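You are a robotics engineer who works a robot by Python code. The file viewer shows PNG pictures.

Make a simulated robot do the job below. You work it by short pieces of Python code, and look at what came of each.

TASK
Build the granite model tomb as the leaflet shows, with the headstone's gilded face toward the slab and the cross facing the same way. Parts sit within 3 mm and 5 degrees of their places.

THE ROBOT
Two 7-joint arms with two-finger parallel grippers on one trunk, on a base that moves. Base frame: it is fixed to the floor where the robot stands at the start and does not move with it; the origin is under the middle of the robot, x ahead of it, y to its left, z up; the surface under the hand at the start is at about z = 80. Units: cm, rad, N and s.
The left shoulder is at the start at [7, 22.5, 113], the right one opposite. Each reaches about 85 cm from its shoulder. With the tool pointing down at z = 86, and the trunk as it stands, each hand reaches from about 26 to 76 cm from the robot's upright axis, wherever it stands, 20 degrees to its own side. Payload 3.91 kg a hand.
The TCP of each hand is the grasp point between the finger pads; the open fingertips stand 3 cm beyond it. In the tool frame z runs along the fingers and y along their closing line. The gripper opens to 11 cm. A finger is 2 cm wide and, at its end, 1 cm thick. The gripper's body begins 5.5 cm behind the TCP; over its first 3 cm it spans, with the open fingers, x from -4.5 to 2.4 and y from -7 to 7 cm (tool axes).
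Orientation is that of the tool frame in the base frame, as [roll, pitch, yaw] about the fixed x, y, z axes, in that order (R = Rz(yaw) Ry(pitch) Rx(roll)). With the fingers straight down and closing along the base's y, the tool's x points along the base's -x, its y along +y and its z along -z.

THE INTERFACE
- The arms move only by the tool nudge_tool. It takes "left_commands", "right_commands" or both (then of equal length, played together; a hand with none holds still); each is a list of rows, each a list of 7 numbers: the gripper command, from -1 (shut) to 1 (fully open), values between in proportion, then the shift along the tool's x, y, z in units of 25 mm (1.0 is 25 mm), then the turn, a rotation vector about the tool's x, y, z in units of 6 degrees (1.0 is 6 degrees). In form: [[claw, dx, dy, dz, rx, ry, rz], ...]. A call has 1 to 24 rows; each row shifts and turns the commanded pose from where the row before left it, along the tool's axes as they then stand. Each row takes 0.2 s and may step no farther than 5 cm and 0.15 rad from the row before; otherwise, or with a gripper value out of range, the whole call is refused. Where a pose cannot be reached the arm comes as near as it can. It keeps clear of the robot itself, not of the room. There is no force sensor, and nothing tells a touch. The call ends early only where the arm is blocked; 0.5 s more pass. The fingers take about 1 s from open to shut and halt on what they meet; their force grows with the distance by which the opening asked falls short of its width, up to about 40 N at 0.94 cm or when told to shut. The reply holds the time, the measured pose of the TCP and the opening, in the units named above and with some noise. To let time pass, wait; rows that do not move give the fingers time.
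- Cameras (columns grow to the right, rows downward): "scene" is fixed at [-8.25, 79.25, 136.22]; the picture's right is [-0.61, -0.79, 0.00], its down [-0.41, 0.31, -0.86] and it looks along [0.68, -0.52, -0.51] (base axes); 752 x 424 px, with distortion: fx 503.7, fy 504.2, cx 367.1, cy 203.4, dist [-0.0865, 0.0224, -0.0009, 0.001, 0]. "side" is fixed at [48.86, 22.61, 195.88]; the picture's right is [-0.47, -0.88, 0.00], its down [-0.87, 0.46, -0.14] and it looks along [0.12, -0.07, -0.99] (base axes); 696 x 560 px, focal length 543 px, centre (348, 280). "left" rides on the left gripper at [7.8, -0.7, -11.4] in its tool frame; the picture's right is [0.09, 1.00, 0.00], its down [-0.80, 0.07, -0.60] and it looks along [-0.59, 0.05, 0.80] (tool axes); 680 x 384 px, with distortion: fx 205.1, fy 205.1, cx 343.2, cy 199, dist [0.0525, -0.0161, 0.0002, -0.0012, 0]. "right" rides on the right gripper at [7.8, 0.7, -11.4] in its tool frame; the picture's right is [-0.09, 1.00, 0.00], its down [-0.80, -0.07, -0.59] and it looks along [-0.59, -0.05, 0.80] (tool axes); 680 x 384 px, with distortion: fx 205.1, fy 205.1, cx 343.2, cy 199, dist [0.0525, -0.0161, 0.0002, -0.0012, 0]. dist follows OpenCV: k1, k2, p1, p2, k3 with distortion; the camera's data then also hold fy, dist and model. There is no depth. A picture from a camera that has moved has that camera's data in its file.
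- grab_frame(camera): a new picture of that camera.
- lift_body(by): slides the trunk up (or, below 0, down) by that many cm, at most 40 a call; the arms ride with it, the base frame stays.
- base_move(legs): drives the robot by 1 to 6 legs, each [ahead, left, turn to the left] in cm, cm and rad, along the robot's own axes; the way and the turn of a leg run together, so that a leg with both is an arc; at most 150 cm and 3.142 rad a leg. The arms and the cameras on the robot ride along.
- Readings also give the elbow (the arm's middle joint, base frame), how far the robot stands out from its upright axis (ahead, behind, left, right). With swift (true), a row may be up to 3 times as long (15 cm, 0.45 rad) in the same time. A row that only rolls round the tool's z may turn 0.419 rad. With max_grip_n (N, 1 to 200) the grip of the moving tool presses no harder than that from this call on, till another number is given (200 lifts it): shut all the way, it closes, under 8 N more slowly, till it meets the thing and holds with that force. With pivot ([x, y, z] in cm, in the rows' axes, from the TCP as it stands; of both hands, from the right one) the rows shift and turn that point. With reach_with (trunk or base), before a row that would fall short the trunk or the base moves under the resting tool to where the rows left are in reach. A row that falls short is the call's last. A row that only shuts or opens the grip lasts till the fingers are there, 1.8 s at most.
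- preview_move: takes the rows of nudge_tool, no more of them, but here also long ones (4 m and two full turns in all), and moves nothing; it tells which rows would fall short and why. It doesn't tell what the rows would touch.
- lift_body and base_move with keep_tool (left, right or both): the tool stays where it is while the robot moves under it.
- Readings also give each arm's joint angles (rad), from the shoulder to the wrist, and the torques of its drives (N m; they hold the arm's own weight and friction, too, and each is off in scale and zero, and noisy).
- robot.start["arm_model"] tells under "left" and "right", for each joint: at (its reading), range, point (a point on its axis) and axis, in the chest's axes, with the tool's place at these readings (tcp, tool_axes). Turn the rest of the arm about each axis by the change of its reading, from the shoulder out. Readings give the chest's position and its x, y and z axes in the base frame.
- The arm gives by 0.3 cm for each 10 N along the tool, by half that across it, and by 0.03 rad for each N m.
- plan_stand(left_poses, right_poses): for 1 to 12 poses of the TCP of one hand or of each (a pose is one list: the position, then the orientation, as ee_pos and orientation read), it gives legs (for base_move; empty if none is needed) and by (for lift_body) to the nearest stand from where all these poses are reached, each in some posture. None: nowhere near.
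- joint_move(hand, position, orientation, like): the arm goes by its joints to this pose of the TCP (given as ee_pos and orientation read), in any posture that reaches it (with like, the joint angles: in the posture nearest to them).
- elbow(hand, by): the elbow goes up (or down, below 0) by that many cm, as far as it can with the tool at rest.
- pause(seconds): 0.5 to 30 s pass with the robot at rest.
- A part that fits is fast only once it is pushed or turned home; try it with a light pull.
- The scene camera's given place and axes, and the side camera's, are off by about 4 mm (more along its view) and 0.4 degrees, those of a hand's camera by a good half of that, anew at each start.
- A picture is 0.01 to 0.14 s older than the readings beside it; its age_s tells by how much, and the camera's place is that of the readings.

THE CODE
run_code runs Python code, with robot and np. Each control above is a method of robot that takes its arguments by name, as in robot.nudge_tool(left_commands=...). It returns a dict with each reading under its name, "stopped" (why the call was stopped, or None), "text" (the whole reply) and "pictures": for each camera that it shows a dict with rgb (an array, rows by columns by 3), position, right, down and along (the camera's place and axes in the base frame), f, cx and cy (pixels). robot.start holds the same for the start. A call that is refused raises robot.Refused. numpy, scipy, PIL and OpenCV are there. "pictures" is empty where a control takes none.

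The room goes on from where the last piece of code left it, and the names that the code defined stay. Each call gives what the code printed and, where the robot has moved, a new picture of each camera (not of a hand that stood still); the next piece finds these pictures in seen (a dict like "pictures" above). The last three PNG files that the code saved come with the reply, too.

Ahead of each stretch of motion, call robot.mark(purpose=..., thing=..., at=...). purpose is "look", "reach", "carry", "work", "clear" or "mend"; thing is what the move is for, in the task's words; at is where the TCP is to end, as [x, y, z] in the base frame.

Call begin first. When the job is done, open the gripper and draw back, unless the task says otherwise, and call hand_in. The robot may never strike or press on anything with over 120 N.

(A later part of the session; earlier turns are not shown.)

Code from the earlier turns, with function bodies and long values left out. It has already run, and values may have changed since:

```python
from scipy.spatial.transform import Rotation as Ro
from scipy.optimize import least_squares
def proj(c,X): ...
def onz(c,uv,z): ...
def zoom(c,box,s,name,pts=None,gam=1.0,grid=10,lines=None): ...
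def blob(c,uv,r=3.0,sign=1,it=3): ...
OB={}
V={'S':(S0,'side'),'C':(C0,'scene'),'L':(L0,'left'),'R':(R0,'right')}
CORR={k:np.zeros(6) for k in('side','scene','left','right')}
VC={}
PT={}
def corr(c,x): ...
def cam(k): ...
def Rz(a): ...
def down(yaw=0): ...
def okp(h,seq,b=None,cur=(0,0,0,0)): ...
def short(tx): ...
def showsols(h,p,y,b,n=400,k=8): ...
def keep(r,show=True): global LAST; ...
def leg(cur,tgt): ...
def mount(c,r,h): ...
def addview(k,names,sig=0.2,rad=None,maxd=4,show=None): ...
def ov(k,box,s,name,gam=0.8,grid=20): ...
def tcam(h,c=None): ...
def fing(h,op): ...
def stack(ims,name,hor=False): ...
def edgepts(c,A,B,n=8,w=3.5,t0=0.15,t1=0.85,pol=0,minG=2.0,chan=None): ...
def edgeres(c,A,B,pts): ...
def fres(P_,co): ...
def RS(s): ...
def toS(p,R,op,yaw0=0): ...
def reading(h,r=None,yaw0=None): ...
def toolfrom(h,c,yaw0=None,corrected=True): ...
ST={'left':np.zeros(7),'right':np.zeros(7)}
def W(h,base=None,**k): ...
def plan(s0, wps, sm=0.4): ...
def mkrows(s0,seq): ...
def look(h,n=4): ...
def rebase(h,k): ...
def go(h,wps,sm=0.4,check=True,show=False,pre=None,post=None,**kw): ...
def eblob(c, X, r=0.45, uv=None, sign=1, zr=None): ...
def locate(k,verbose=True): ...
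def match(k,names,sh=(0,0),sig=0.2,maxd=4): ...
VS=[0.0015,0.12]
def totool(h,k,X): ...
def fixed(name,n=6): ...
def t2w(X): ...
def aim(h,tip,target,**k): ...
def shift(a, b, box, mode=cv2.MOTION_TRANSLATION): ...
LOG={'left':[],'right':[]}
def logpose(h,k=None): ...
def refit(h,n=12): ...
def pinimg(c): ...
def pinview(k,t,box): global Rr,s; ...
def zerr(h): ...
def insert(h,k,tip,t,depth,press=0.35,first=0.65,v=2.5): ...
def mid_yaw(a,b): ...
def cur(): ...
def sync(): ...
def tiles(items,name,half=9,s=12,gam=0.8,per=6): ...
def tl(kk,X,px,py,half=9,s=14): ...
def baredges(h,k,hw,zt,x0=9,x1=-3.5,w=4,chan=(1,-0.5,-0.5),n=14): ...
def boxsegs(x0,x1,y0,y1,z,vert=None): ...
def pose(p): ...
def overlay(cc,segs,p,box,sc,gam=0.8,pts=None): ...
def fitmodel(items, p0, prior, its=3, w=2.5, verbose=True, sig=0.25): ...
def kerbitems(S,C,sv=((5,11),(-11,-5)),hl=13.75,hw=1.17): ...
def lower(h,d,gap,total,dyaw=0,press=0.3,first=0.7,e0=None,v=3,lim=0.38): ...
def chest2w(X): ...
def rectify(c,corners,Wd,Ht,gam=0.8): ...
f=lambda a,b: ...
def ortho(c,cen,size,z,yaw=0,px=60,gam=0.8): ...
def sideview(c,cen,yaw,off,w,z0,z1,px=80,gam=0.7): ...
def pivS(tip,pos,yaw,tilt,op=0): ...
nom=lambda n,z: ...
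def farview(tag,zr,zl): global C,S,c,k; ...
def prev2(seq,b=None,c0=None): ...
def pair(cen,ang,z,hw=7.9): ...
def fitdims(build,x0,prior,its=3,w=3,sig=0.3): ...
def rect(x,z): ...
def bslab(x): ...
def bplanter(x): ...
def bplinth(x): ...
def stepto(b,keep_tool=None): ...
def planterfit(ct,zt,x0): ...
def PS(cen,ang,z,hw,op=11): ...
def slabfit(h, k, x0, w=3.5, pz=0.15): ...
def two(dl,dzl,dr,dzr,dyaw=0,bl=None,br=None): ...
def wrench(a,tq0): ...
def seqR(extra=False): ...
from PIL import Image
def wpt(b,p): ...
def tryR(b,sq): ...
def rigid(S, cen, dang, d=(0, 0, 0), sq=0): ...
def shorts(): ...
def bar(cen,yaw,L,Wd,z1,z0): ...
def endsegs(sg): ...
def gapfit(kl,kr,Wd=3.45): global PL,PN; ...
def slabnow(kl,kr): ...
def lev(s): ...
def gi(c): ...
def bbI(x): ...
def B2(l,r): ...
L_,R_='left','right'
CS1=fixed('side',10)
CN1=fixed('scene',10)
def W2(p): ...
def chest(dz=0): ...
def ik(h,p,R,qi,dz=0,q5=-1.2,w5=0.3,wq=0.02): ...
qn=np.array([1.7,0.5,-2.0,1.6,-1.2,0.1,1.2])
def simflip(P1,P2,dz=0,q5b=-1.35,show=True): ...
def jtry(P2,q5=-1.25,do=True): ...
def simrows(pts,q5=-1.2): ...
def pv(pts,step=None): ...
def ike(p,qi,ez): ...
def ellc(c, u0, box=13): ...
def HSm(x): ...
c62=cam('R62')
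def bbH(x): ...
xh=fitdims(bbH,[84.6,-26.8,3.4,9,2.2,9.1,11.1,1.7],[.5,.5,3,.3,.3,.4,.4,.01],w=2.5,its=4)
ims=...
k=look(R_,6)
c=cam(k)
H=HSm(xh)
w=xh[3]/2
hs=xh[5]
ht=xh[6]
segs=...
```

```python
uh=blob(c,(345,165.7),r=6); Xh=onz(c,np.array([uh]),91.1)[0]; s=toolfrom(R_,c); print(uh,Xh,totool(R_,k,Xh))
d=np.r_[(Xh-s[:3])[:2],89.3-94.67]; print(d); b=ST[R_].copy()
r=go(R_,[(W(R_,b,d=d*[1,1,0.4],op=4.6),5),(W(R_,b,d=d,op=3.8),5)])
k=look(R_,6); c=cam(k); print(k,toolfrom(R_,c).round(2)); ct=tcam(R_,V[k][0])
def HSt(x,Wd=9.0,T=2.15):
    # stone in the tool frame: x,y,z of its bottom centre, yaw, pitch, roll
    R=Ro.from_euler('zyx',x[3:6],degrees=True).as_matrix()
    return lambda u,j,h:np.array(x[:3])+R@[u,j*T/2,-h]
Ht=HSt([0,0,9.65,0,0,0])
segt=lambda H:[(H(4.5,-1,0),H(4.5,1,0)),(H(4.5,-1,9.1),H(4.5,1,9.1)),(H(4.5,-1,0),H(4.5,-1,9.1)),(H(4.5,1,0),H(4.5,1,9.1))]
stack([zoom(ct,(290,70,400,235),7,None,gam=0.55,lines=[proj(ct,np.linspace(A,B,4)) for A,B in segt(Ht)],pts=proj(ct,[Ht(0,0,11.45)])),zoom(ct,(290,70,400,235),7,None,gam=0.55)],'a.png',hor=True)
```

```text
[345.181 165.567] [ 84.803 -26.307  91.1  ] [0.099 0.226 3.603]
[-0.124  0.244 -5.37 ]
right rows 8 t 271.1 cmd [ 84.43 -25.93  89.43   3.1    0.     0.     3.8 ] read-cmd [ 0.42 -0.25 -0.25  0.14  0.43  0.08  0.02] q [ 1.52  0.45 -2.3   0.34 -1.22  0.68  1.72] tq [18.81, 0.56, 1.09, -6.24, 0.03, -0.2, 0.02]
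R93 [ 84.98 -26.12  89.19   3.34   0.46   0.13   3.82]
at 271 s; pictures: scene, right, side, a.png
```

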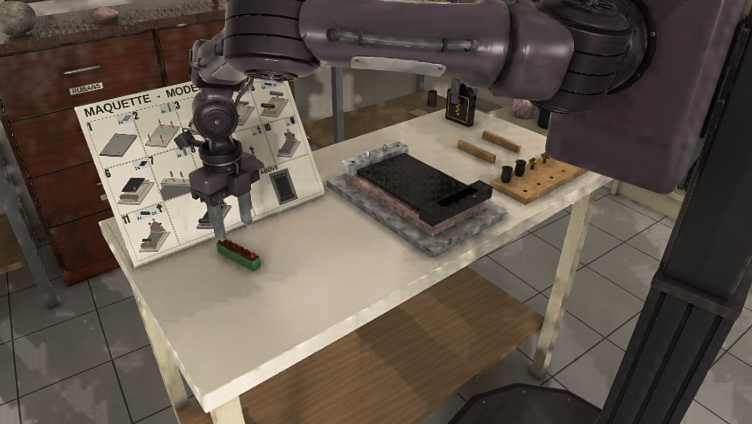

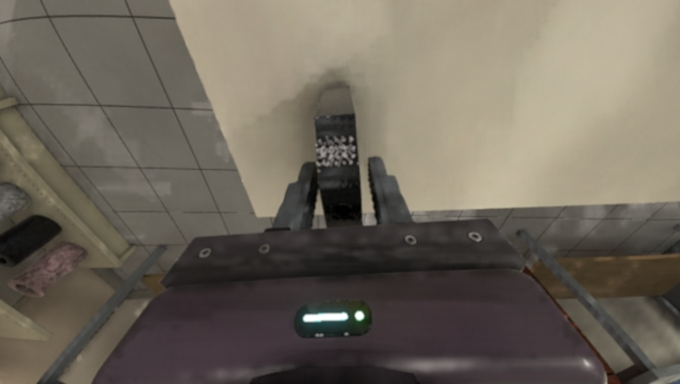

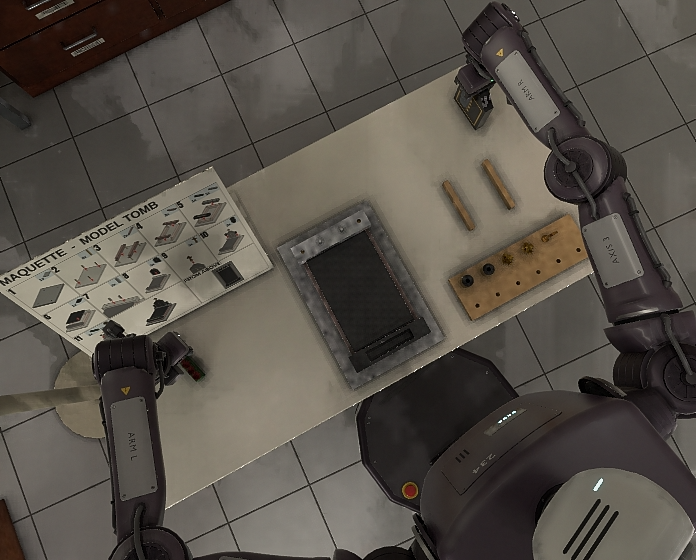

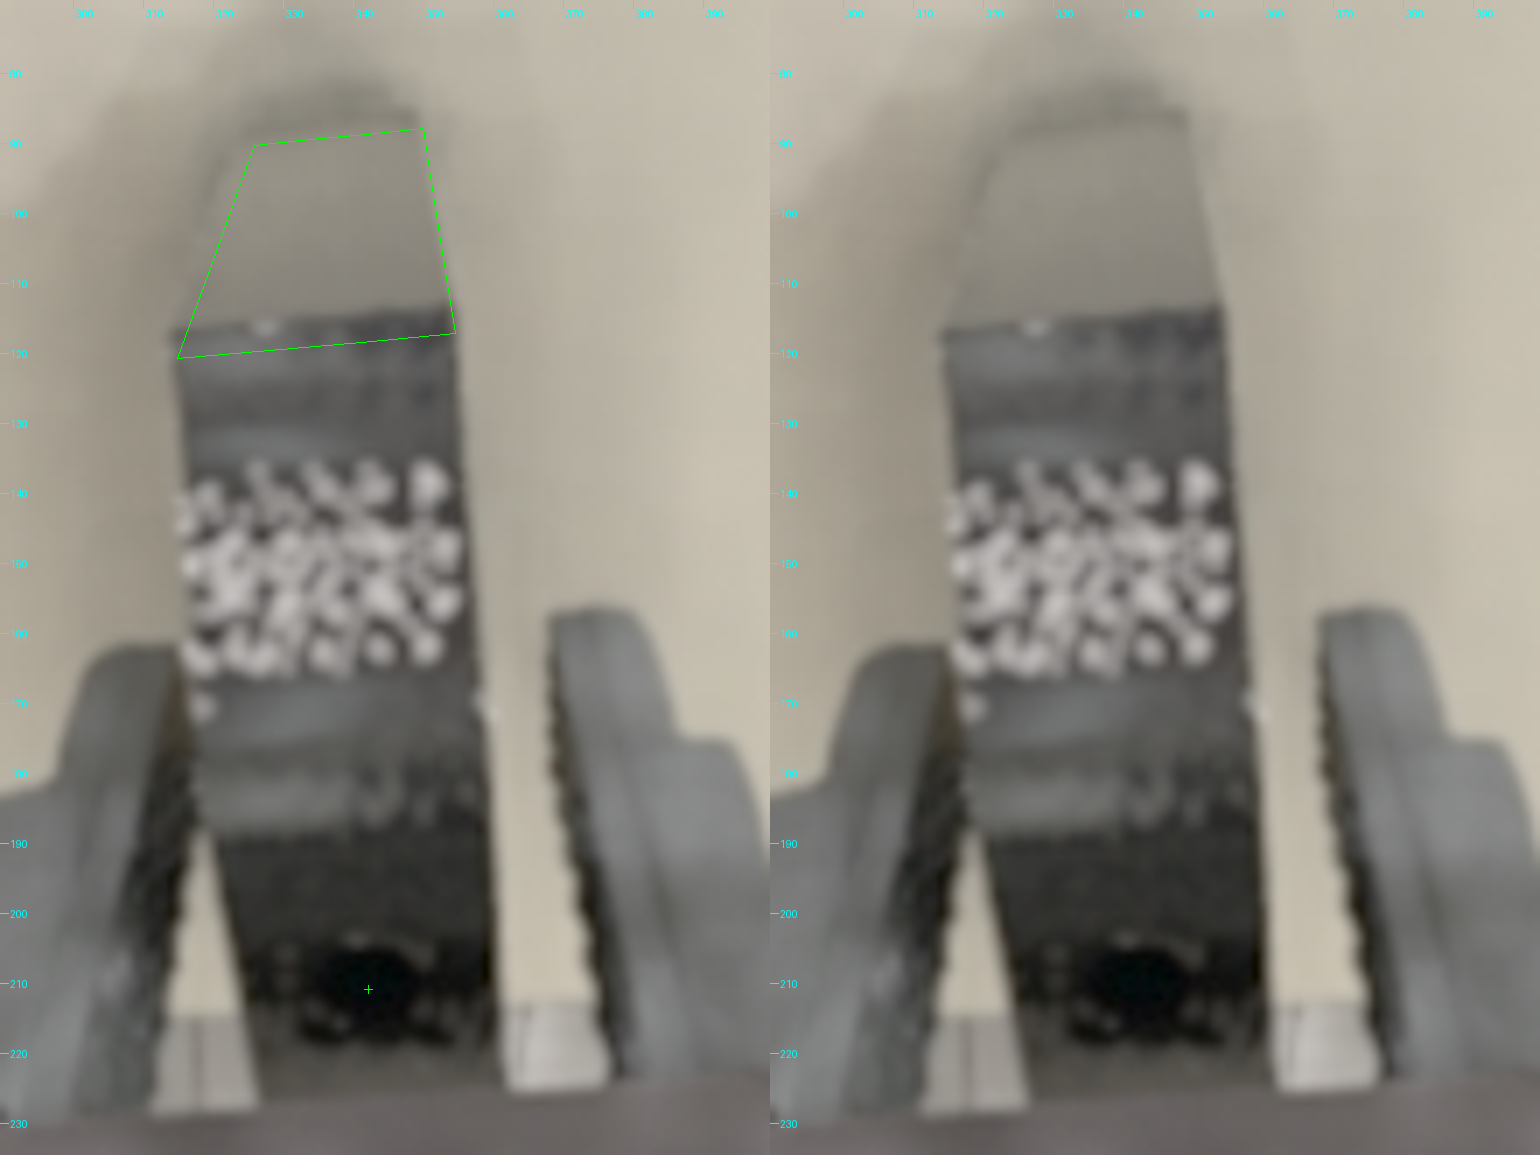

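```python
r=go(R_,[],pre=0); print(r['right_opening'])
kg=look(R_,8); sg=(toolfrom(R_,cam(kg))+reading(R_))/2; print(kg,sg.round(2)); ctg=tcam(R_,V[kg][0])
robot.mark(purpose='carry',thing='headstone',at=[72.22,14.74,95.8])
r=go(R_,[(W(R_,d=(-0.3,0,1.5)),4),(W(R_,d=(-1.2,0.6,4.5)),8)])
k=look(R_,8); ct=tcam(R_,V[k][0]); print(k,r['right_opening'])
Ht=HSt([0.15,0,9.55,0,0,0])
stack([zoom(c_,(300,70,380,235),7,None,gam=0.55,pts=proj(ct,[Ht(0,0,11.45)]+[Ht(4.5,j,h) for j in(-1,1) for h in(0,9.1)])) for c_ in(ctg,ct)],'a.png',hor=True)
```

```text
right rows 1 t 272.0 cmd [ 84.43 -25.93  89.43   3.1    0.     0.     0.  ] read-cmd [ 0.41 -0.23 -0.25  0.26  0.2   0.13  2.2 ] q [ 1.52  0.45 -2.3   0.34 -1.22  0.69  1.72] tq [18.61, -0.08, 1.68, -5.76, 0.01, -0.01, 0.0]
2.2
R94 [ 84.88 -26.23  89.12   3.36   0.2    0.13   2.2 ]
right rows 6 t 274.2 cmd [ 83.23 -25.33  93.93   3.1    0.     0.     0.  ] read-cmd [ 0.06 -0.01 -0.08  0.2   0.38  0.02  2.2 ] q [ 1.67  0.64 -2.07  0.67 -1.35  0.4   1.74] tq [20.81, -0.74, 4.94, -4.78, 0.01, 0.02, -0.09]
R95 2.2
at 274 s; pictures: scene, right, side, a.png
```

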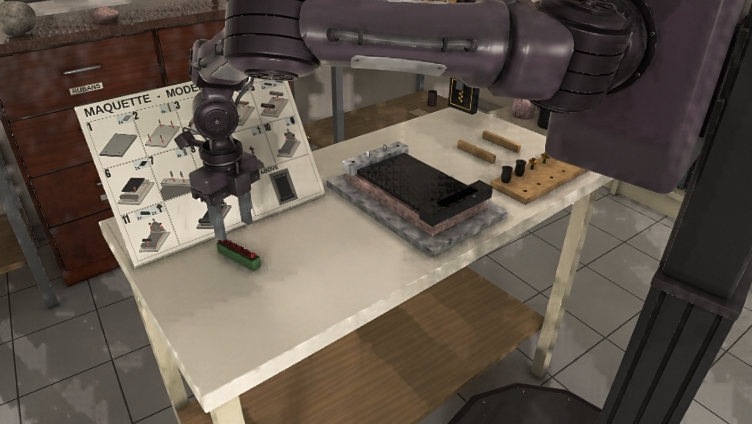

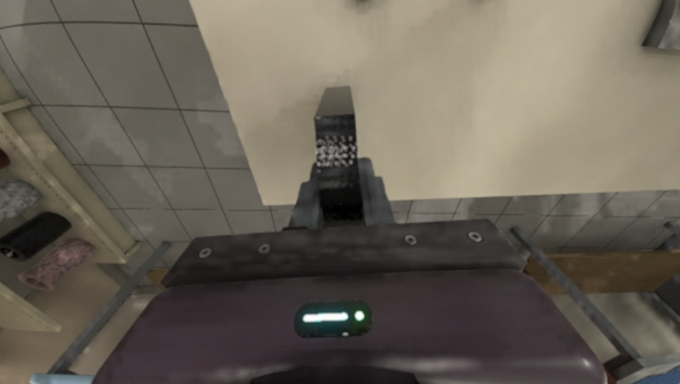

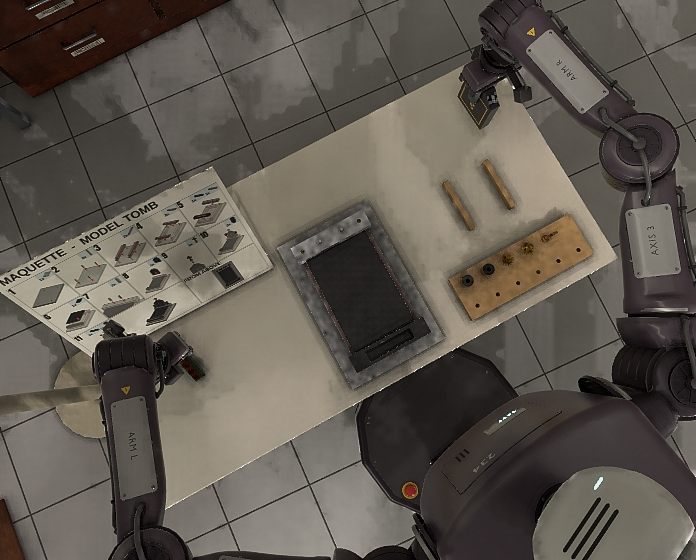

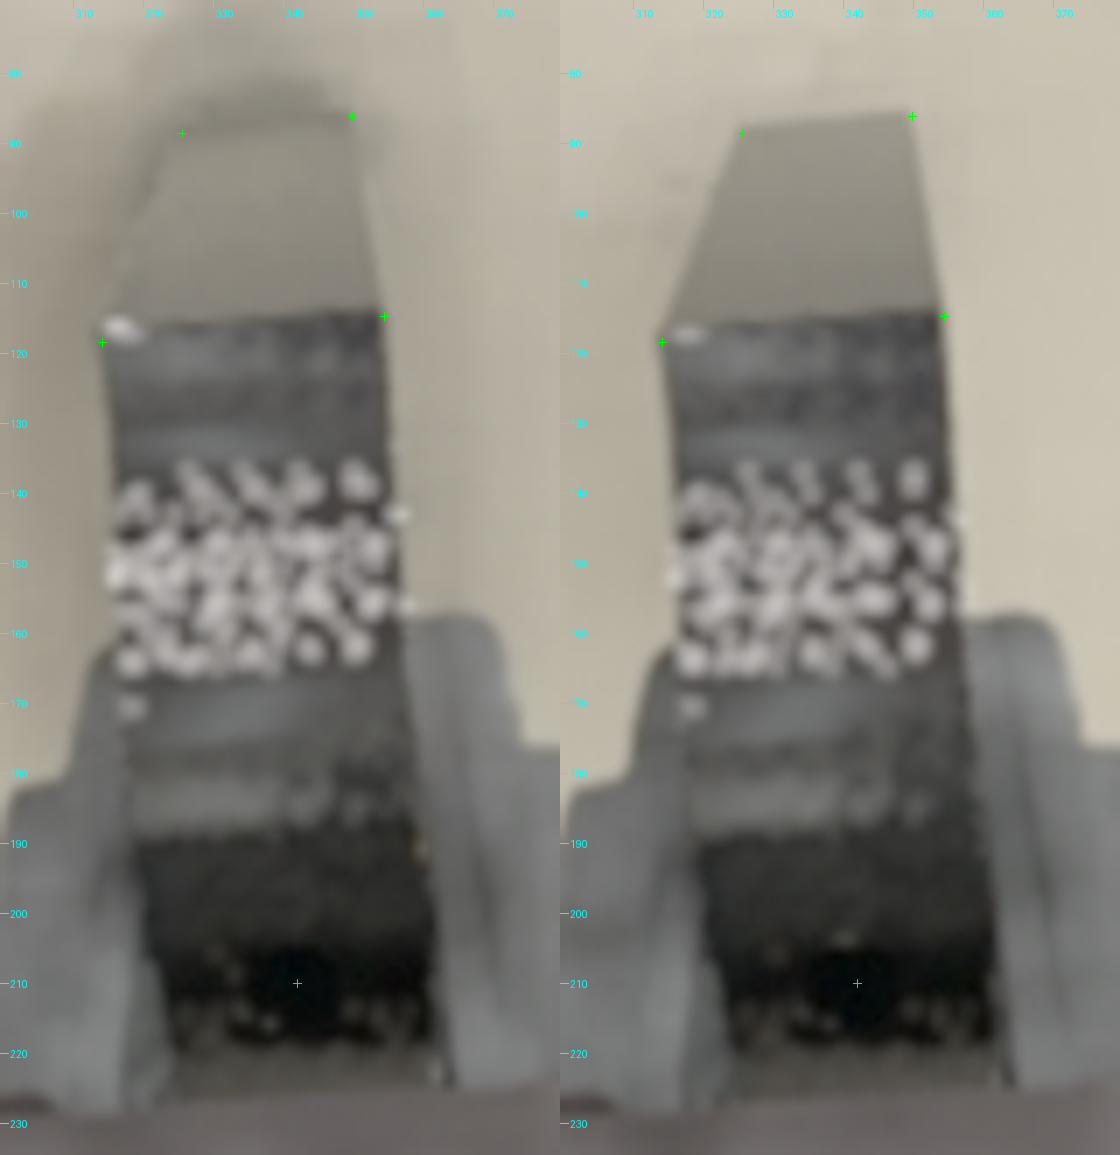

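```python
def stonefit(k,x0=(0.15,0,9.5,0,0,0,9.0,2.2),pr=(.2,.2,.08,1,.2,.3,.15,.03)):
    ct=tcam(R_,V[k][0])
    def bb(x):
        H=HSt(x,9.0,x[7]); hs=x[6]; kk=dict(n=6,minG=1.5)
        return [(ct,H(4.5,-1,0),H(4.5,1,0),kk),(ct,H(4.5,-1,hs),H(4.5,1,hs),kk),(ct,H(4.5,-1,0),H(4.5,-1,hs),kk),(ct,H(4.5,1,0),H(4.5,1,hs),kk),(ct,H(4.4,1,hs),H(3.7,1,hs+0.1),dict(n=4)),(ct,H(4.4,-1,hs),H(3.7,-1,hs+0.1),dict(n=4))]
    return fitdims(bb,x0,pr,w=3)
xs=stonefit('R95')
HB=np.array(xs[:3]); qm=(PT['q2']+PT['q3'])/2; print(qm)
yw=90.85
r=go(R_,[(W(R_,p=(79.5,-15,98.5),yaw=28),18),(W(R_,p=(75,-1,100),yaw=62),20),(W(R_,p=(72.4,13.6,100),yaw=yw),18),(aim(R_,HB,np.r_[qm[:2],89.2],yaw=yw),4),(aim(R_,HB,np.r_[qm[:2],88.35],yaw=yw),3)])
k=look(R_,8); c=cam(k); print(k,toolfrom(R_,c).round(2),cur()); cn=fixed('scene',10)
s=toolfrom(R_,c); Rr=RS(s); Ht=HSt(xs); Hw=lambda u,j,h:t2w(Ht(u,j,h))
PL=bar((72.225,14.743),90.88,17,3.55,86.29,84.08)
stack([zoom(c,(290,0,390,135),7,None,gam=0.7,lines=[proj(c,np.linspace(A,B,4)) for A,B in [(PL(-1,-1,1),PL(-1,1,1)),(PL(-1,-1,1),PL(-.5,-1,1)),(PL(-1,1,1),PL(-.5,1,1))]],pts=proj(c,[PT['q1'],Hw(4.5,1,0),Hw(4.5,-1,0)])),
       zoom(cn,(345,95,410,170),12,None,gam=0.7,pts=proj(cn,[Hw(4.5,1,0),Hw(-4.5,1,0),Hw(-4.5,-1,0),Hw(-4.5,-1,9),Hw(4.5,1,9)]))],'a.png',hor=True)
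```

```text
fit [ 0.236 -0.033  9.505  0.137 -0.001  0.028  9.063  2.184] sd [0.02 0.05 0.08 0.65 0.15 0.14 0.1  0.02]
   ['6:-0.1', '5:-0.1', '6:-0.3', '6:0.1', '4:-0.1', '4:0.1']
[72.225 14.743 86.29 ]
right rows 18 t 279.0 cmd [72.19 14.98 97.86 90.85  0.    0.    0.  ] read-cmd [ 0.13 -0.17  0.15  0.11  0.52  0.04  2.2 ] q [ 1.87  0.1  -2.06  1.2  -1.23  0.44  1.26] tq [19.61, 1.06, 6.97, -5.16, 0.13, -0.09, -0.14]
R96 [72.33 14.82 97.96 90.96  0.41 -0.1   2.2 ] (np.float64(15.935877779115026), np.float64(8.441679615013546), np.float64(9.834391960742229), np.float64(10.36))
at 279 s; pictures: scene, right, side, a.png
```

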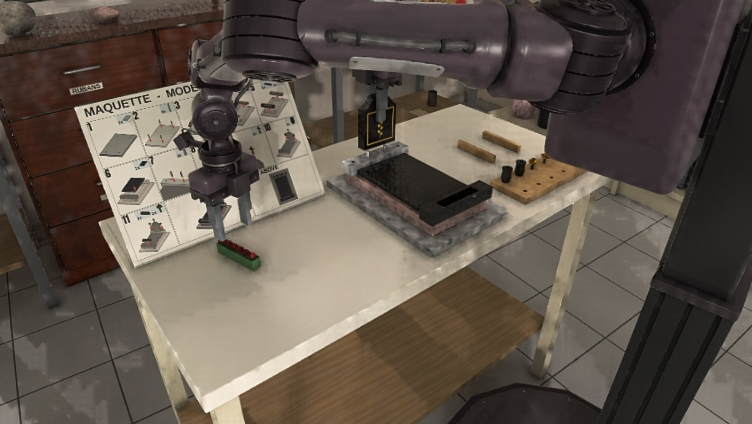

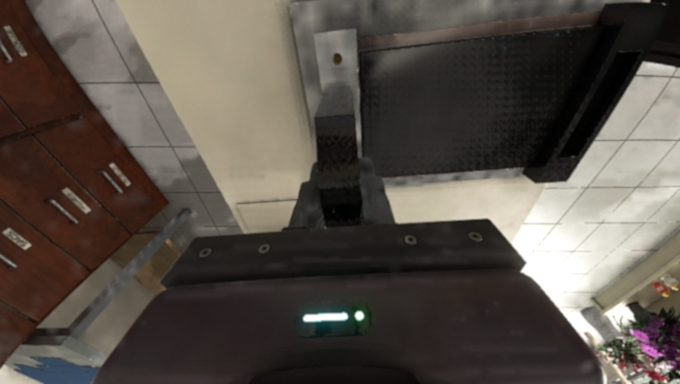

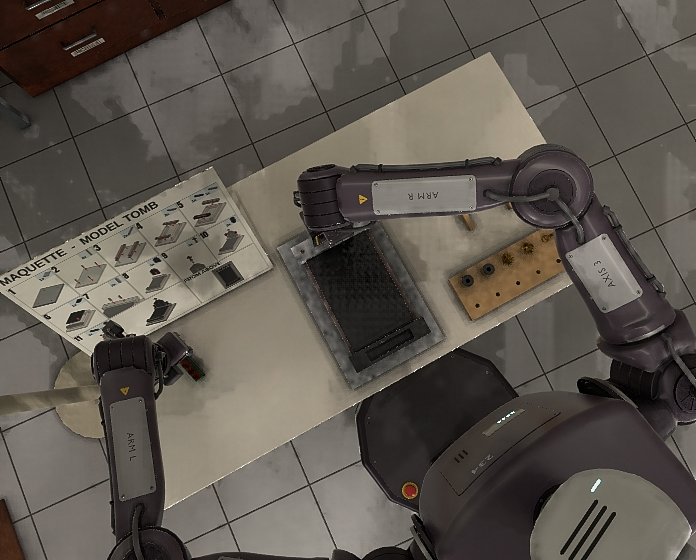

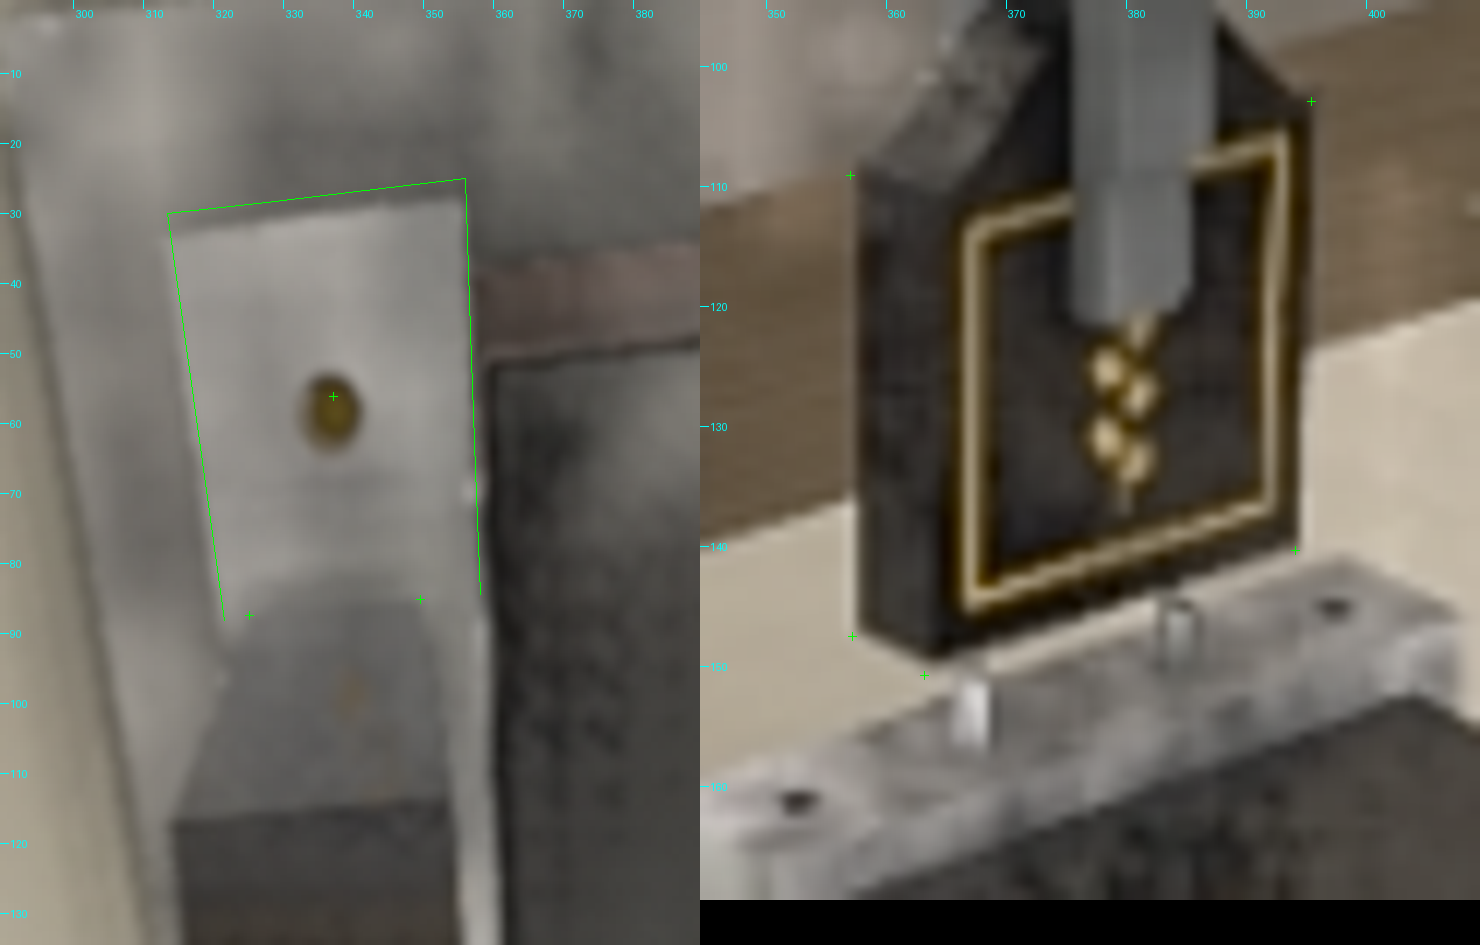

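```python
def plfit(k,sg=-1,hole='q1',far=0.5):
    c0,t=V[k]; uq=None
    x=np.zeros(7); x[6]=3.55
    for it in range(4):
        c=corr(c0,CORR[t]+x[:6]); B_=bar((72.225,14.743),90.88,16.97,x[6],86.29,84.08)
        sg_=lambda B_:[(B_(sg,-1,1),B_(sg,1,1)),(B_(sg,-1,1),B_(sg*far,-1,1)),(B_(sg,1,1),B_(sg*far,1,1))]
        E=[edgepts(c,A,B,n=8,w=4 if it==0 else 2,minG=2) for A,B in sg_(B_)]
        uq=eblob(c,PT[hole])
        def f(q):
            cc=corr(c0,CORR[t]+q[:6]); Bq=bar((72.225,14.743),90.88,16.97,q[6],86.29,84.08)
            return np.concatenate([edgeres(cc,A,B,e)/0.5 for (A,B),e in zip(sg_(Bq),E)]+[(proj(cc,PT[hole])[0]-uq)/0.15,q[:6]/np.array([VS[0]]*3+[VS[1]]*3),[(q[6]-3.55)/0.05]])
        r=least_squares(f,x,loss='soft_l1',x_scale=[.001]*3+[.1]*4); x=r.x
    VC[k]=x[:6]; print('plfit',np.degrees(x[:3]).round(2),x[3:].round(2),[('%d:%.1f'%(len(e),np.median(edgeres(cam(k),A,B,e)))) for (A,B),e in zip(sg_(bar((72.225,14.743),90.88,16.97,x[6],86.29,84.08)),E)],(proj(cam(k),PT[hole])[0]-uq).round(2))
def stonenow(k):
    s=toolfrom(R_,cam(k)); Rr=RS(s); Ht=HSt(xs)
    for u,n in((2.5,'q2'),(-2.5,'q3')): print(' hole',n,(s[:3]+Rr@Ht(u,0,0)-PT[n]).round(2))
    print(' tool',s.round(2)); return s
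def scenestone(cn,s):
    Rr=RS(s); Ht=HSt(xs,9.0,2.19)
    def bb(x):
        G=Ro.from_rotvec(np.radians([x[3],x[4],x[5]])).as_matrix(); o=s[:3]+Rr@Ht(0,0,0); Hw=lambda u,j,h:o+x[:3]+G@(s[:3]+Rr@Ht(u,j,h)-o)
        return [(cn,Hw(4.5,1,0),Hw(4.5,1,9),dict(n=10)),(cn,Hw(-4.5,-1,0),Hw(-4.5,-1,9),dict(n=10)),(cn,Hw(4.5,1,0),Hw(-4.5,1,0),dict(n=12,w=1.5,t0=0.05,t1=0.95)),(cn,Hw(-4.5,1,0),Hw(-4.5,-1,0),dict(n=4,w=1.5))]
    return fitdims(bb,np.zeros(6),[.15,.15,.15,.2,.2,.2],w=2)
plfit(k); s=stonenow(k); x=scenestone(cn,s)
match(k,['q1']); print(OB['q1'][k],proj(cam(k),PT['q1']))
print('scene holes',[ (eblob(cn,PT[n])-proj(cn,PT[n])[0]).round(2) for n in('q1','q4')])
```

```text
plfit [ 0.02 -0.01  0.02] [ 0.02 -0.17 -0.04  3.62] ['8:-0.1', '8:0.1', '8:-0.1'] [0.   0.01]
 hole q2 [ 0.12 -0.25  2.07]
 hole q3 [ 0.13 -0.25  2.1 ]
 tool [72.3  14.66 97.88 90.94  0.39 -0.09  2.2 ]
fit [ 0.109 -0.015  0.132  0.041 -0.009  0.048] sd [0.13 0.1  0.08 0.2  0.2  0.2 ]
   ['5:-0.2', '10:0.1', '12:-0.0', '4:0.0']
[336.895  58.515] [[336.899  58.521]]
scene holes [array([-0.65,  0.21]), array([-0.16,  0.75])]
at 279 s; pictures: none, as the robot has not moved
```

```python
b=ST[R_].copy()
r=go(R_,[(W(R_,b,d=(-0.13,0.25,-0.3)),1.5),(W(R_,b,d=(-0.13,0.25,-0.58)),1.5)],sm=0.2)
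k=look(R_,8); cn=fixed('scene',10); plfit(k); s=stonenow(k); x=scenestone(cn,s); c=cam(k)
Rr=RS(s); Hw=lambda u,j,h:t2w(Ht(u,j,h))
stack([zoom(c,(290,0,390,135),7,None,gam=0.7,pts=proj(c,[PT['q1'],Hw(4.5,1,0),Hw(4.5,-1,0),Hw(4.5,1,9.06),Hw(4.5,-1,9.06)])),
       zoom(cn,(345,95,410,170),12,None,gam=0.7,pts=proj(cn,[Hw(4.5,1,0),Hw(-4.5,1,0),Hw(-4.5,-1,0),Hw(-4.5,-1,9),Hw(4.5,1,9)]))],'a.png',hor=True)
```

```text
right rows 4 t 280.0 cmd [72.06 15.23 97.28 90.85  0.    0.    0.  ] read-cmd [ 0.1  -0.07  0.1   0.17  0.46  0.04  2.2 ] q [ 1.86  0.09 -2.06  1.19 -1.23  0.43  1.27] tq [20.03, 2.55, 7.38, -4.84, 0.11, -0.24, -0.03]
plfit [ 0.02 -0.01  0.02] [ 0.02 -0.29  0.    3.61] ['8:-0.2', '8:0.0', '8:-0.0'] [ 0.05 -0.05]
 hole q2 [-0.05  0.18  1.34]
 hole q3 [-0.06  0.18  1.36]
 tool [72.14 15.1  97.15 91.12  0.31  0.02  2.2 ]
fit [ 0.126 -0.036  0.156  0.062 -0.013  0.057] sd [0.14 0.11 0.09 0.21 0.2  0.2 ]
   ['6:-0.3', '10:0.1', '12:-0.1', '4:0.1']
at 280 s; pictures: scene, right, side, a.png
```

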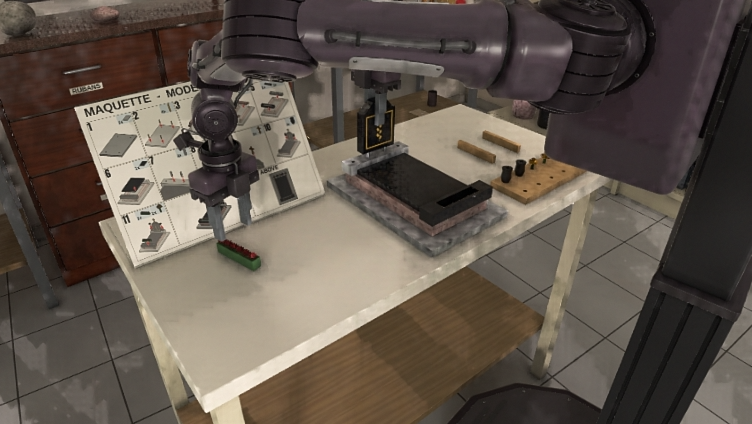

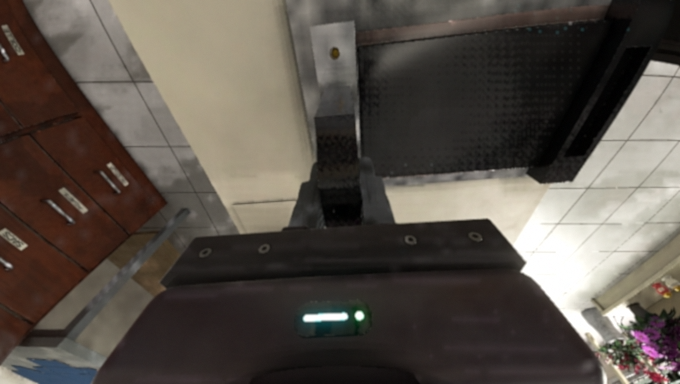

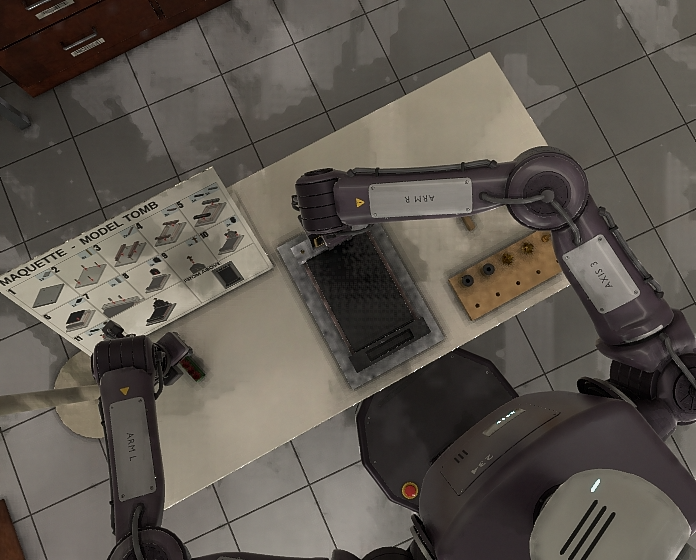

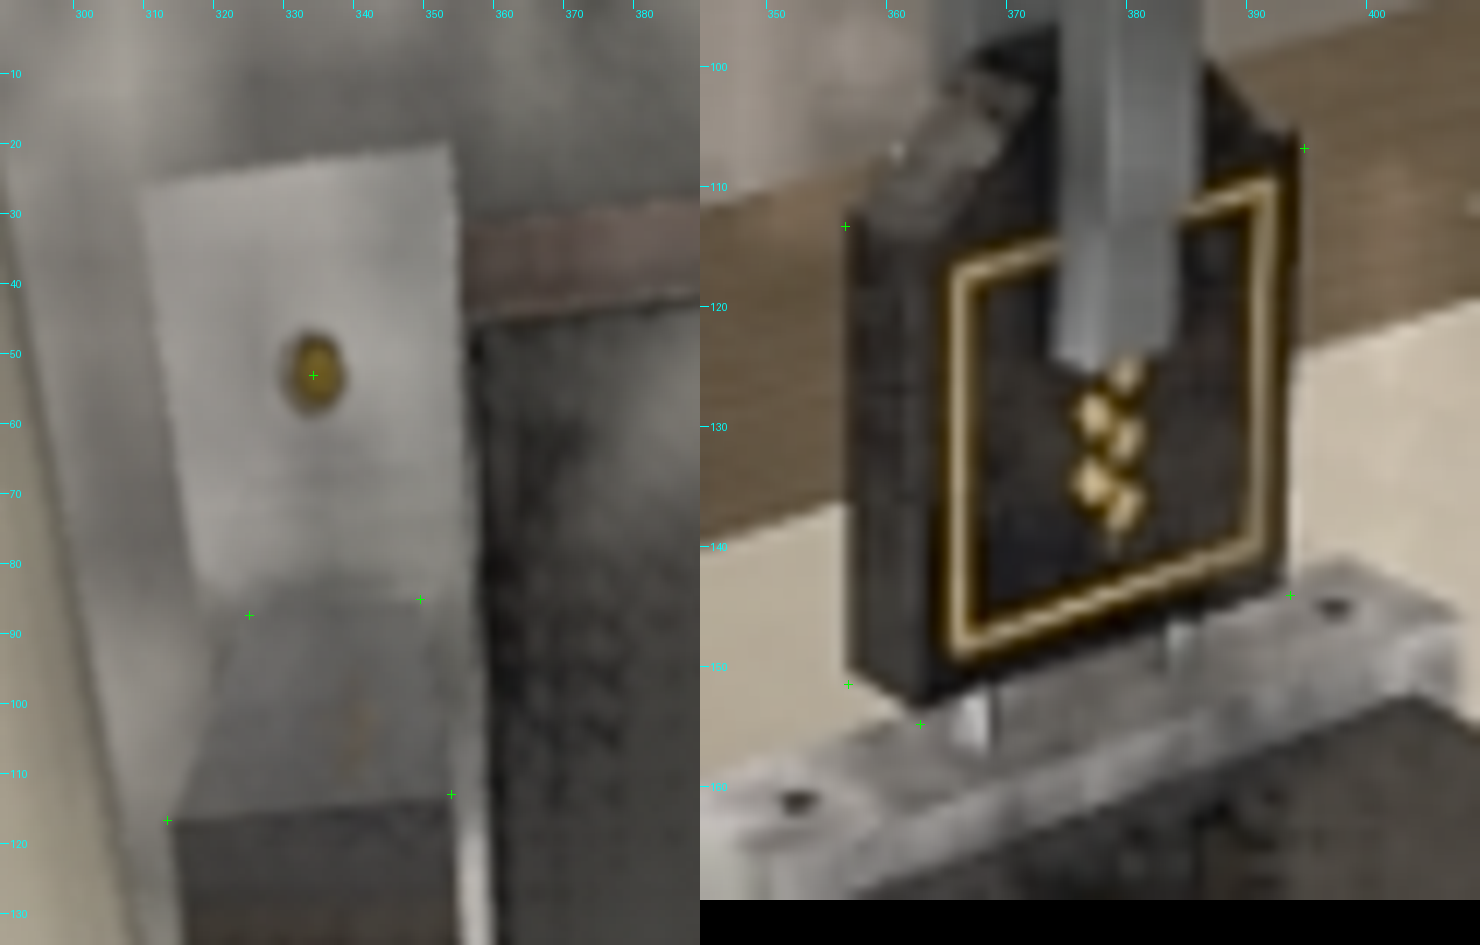

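```python
b=ST[R_].copy()
r=go(R_,[(W(R_,b,d=(0.03,-0.14,-0.02)),0.5)],sm=0.2)
k=look(R_,8); cn=fixed('scene',10); plfit(k); s=stonenow(k); x=scenestone(cn,s)
```

```text
right rows 3 t 280.7 cmd [72.09 15.09 97.26 90.85  0.    0.    0.  ] read-cmd [-0.04 -0.04  0.11  0.17  0.51  0.04  2.2 ] q [ 1.86  0.1  -2.06  1.2  -1.23  0.43  1.27] tq [20.9, 2.05, 7.23, -5.07, 0.05, -0.15, -0.09]
plfit [ 0.02 -0.    0.01] [ 0.04 -0.26 -0.05  3.61] ['8:0.0', '8:-0.0', '8:-0.1'] [ 0.12 -0.  ]
 hole q2 [-0.13 -0.05  1.41]
 hole q3 [-0.14 -0.05  1.45]
 tool [72.04 14.84 97.23 91.06  0.5  -0.09  2.2 ]
fit [ 0.108 -0.002  0.075  0.043  0.003  0.05 ] sd [0.13 0.1  0.08 0.2  0.2  0.2 ]
   ['6:-0.2', '10:0.1', '12:-0.1', '4:0.1']
at 281 s; pictures: scene, side
```

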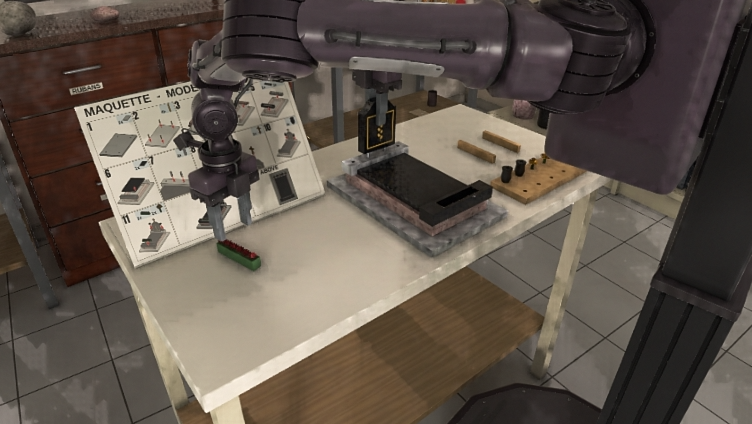

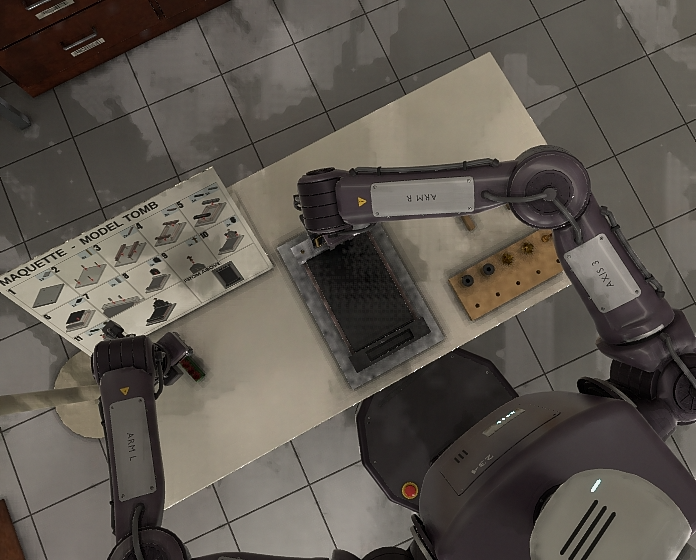

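```python
b=ST[R_].copy(); e0=(s-b)[:3]*0.5+zerr(R_)*0.5
r=go(R_,[(W(R_,b,d=(0.05,0.02,-0.15)),1),(W(R_,b,d=(0.05,0.02,-0.72)),1.5)],sm=0.2)
e=zerr(R_)-e0; print('entry',e.round(2))
if e[2]<0.3:
    r=go(R_,[(W(R_,b,d=(0.05,0.02,-1.85)),2.5)]); print('end',(zerr(R_)-e0).round(2))
k=look(R_,8); cn=fixed('scene',10); plfit(k); s=stonenow(k); x=scenestone(cn,s); c=cam(k)
Rr=RS(s)
stack([zoom(c,(290,0,390,135),7,None,gam=0.7,pts=proj(c,[PT['q1'],Hw(4.5,1,0),Hw(4.5,-1,0),Hw(4.5,1,9.06),Hw(4.5,-1,9.06)])),
       zoom(cn,(345,95,410,170),12,None,gam=0.7,pts=proj(cn,[Hw(4.5,1,0),Hw(-4.5,1,0),Hw(-4.5,-1,0),Hw(-4.5,-1,9),Hw(4.5,1,9)]))],'a.png',hor=True)
```

```text
right rows 4 t 281.7 cmd [72.14 15.11 96.54 90.85  0.    0.    0.  ] read-cmd [ 0.09 -0.07  0.13  0.17  0.51  0.04  2.2 ] q [ 1.84  0.09 -2.06  1.2  -1.22  0.42  1.27] tq [19.91, 1.3, 7.23, -5.09, 0.0, -0.12, -0.1]
entry [0.12 0.04 0.04]
right rows 5 t 282.9 cmd [72.14 15.11 95.41 90.85  0.    0.    0.  ] read-cmd [-0.11  0.11  0.45  0.11  0.12 -0.09  2.2 ] q [ 1.84  0.07 -2.09  1.18 -1.19  0.43  1.28] tq [15.99, 1.69, 4.77, -4.23, -0.16, -0.1, -0.06]
end [0.01 0.17 0.38]
plfit [0.01 0.   0.02] [ 0.08 -0.1   0.02  3.61] ['8:-0.1', '8:0.0', '7:0.0'] [ 0.08 -0.04]
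 hole q2 [-0.06  0.03 -0.09]
 hole q3 [-0.05  0.03 -0.09]
 tool [72.12 15.01 95.71 91.01  0.02 -0.11  2.2 ]
fit [ 0.076 -0.01   0.02   0.038  0.03   0.055] sd [0.12 0.09 0.08 0.2  0.2  0.2 ]
   ['8:-0.2', '10:0.1', '11:-0.3', '4:0.3']
at 283 s; pictures: scene, right, side, a.png
```

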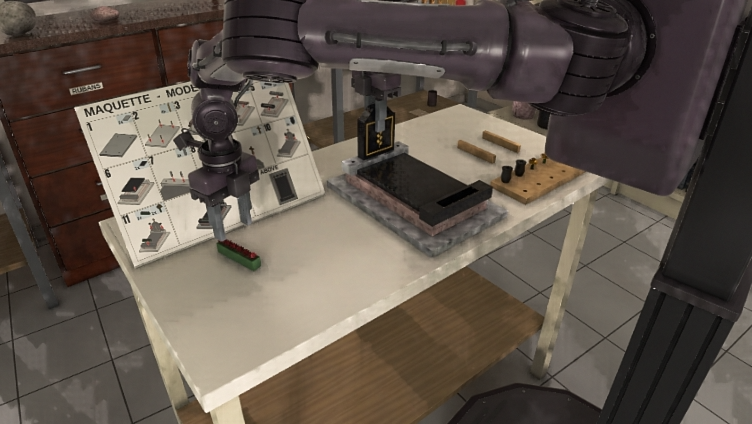

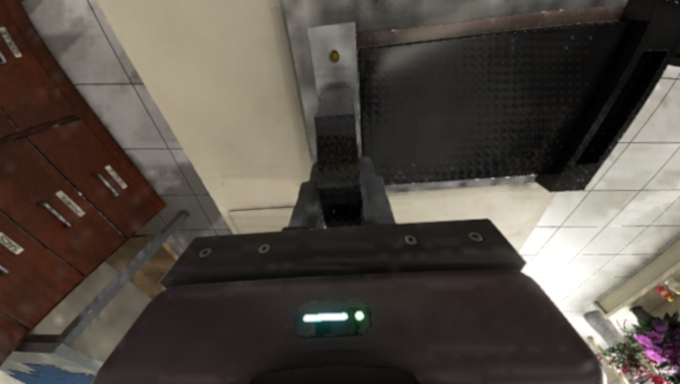

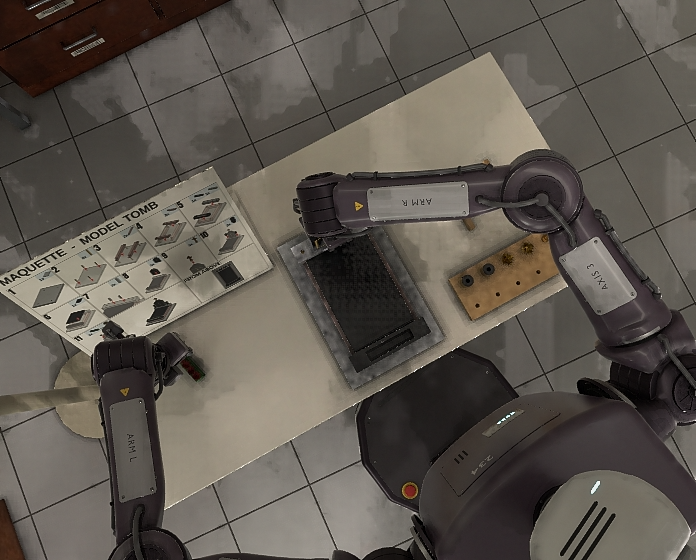

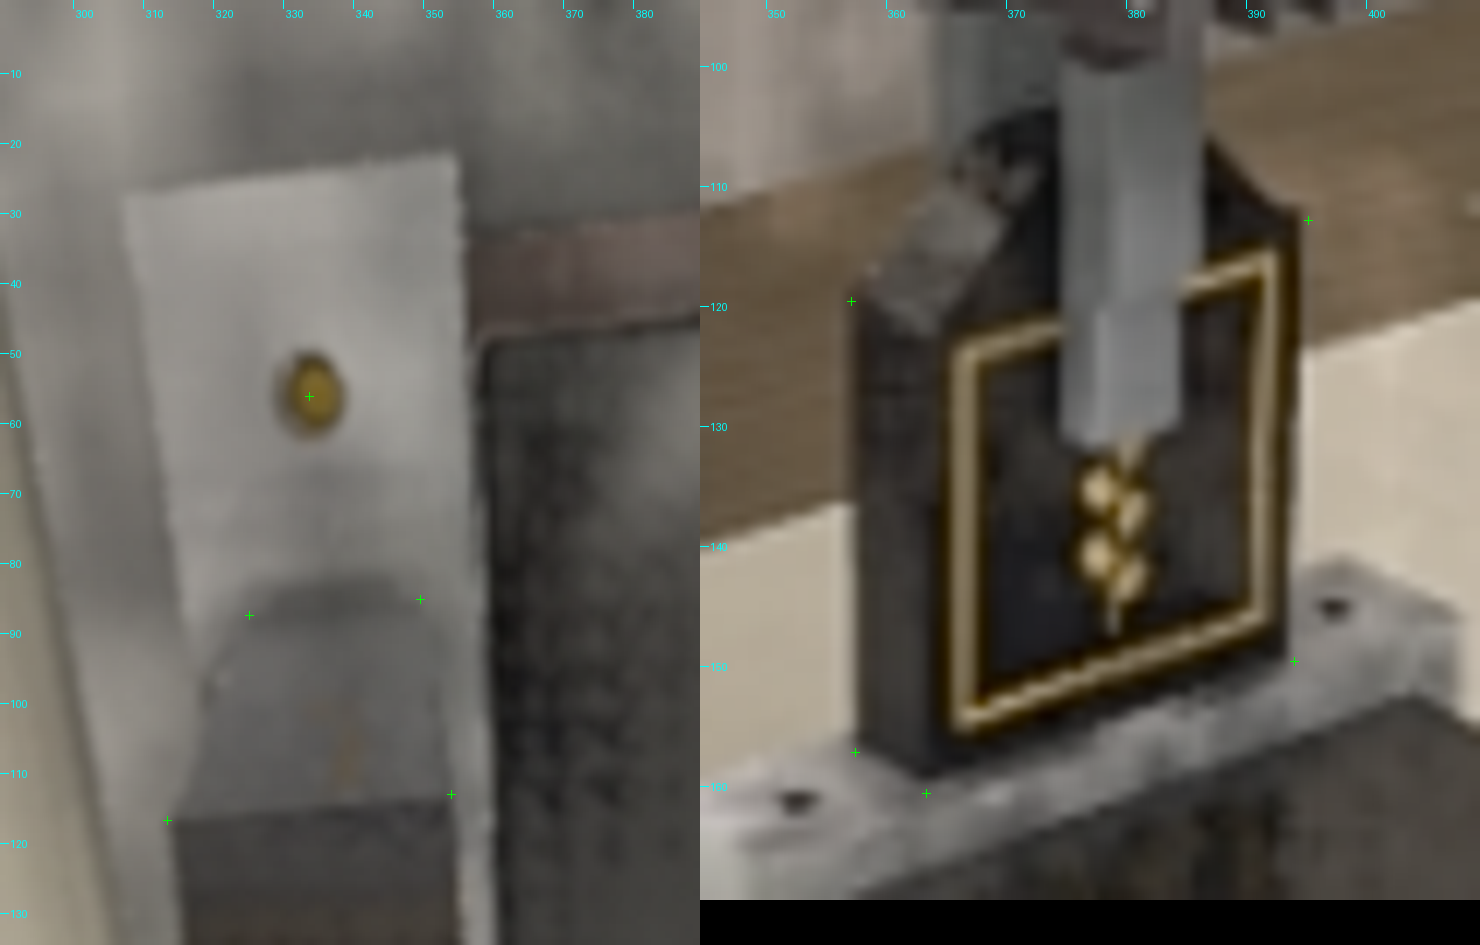

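```python
ks=['R73','R75','R77','R83','R64','L61']
ims=[]
for kk in ks:
    c=cam(kk); u=proj(c,(51.3,-26,84.5))[0].round().astype(int); ims.append(zoom(c,(u[0]-35,u[1]-35,u[0]+35,u[1]+35),7,None,gam=0.75,pts=proj(c,[(51.3,-26,81.22),(51.3,-26,87)])))
stack([Image.fromarray(np.hstack([np.array(i) for i in ims[:3]])),Image.fromarray(np.hstack([np.array(i) for i in ims[3:]]))],'a.png')
cn0=cam('C1') if 'C1' in V else None
print([kk for kk in V if V[kk][1]=='scene'])
sync(); c0=cur(); print(c0)
SQ2={'cr':[((72.2,14.9,102),90.8),((62,-5,98),90.8),((54,-20,92),90.8),((51.3,-26,90.5),90.8),((51.3,-26,87),90.8),((51.3,-26,90),90.8),((57,-18,91),90.8),((66,-2,105),90.8),((72.2,14.7,107),90.8),((72.2,14.7,103.5),90.8),((72.2,14.7,107.5),90.8)],
'v':[((72.2,14.9,102),90.8),((60,0,100),90.8),((51.2,-11,90),90),((51.2,-11,85.5),90),((51.2,-11,92),90),((72.3,8.15,94),90),((72.3,8.15,90.5),90),((72.3,7,96),90),((62,0,94),170),((51.2,-5.9,90),270),((51.2,-5.9,85.5),270),((51.2,-5.9,92),270),((60,20,94),270),((72.1,22,94),270),((72.1,21.3,90.5),270)]}
for dz in(0,3,5,7):
    print(dz,[(n,okp(R_,sq,(c0[0],c0[1],c0[2],c0[3]+dz),c0)[1][:90]) for n,sq in SQ2.items()])
```

```text
['C', 'C2', 'C3', 'C4', 'C5', 'C6', 'C7', 'C8', 'C9', 'C10', 'C11', 'C12', 'C13', 'C14', 'C15', 'C16', 'C17', 'C18', 'C19', 'C20', 'C21', 'C22', 'C23', 'C24', 'C25', 'C26', 'C27', 'C28', 'C29', 'C30', 'C31', 'C32']
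(np.float64(15.865891249673721), np.float64(8.551601952394403), np.float64(9.845682408468585), np.float64(10.11))
0 [('cr', 'every row is in reach'), ('v', 'every row is in reach')]
3 [('cr', 'every row is in reach'), ('v', 'every row is in reach')]
5 [('cr', 'every row is in reach'), ('v', 'every row is in reach')]
7 [('cr', 'every row is in reach'), ('v', 'every row is in reach')]
at 283 s; pictures: scene, side, a.png
```

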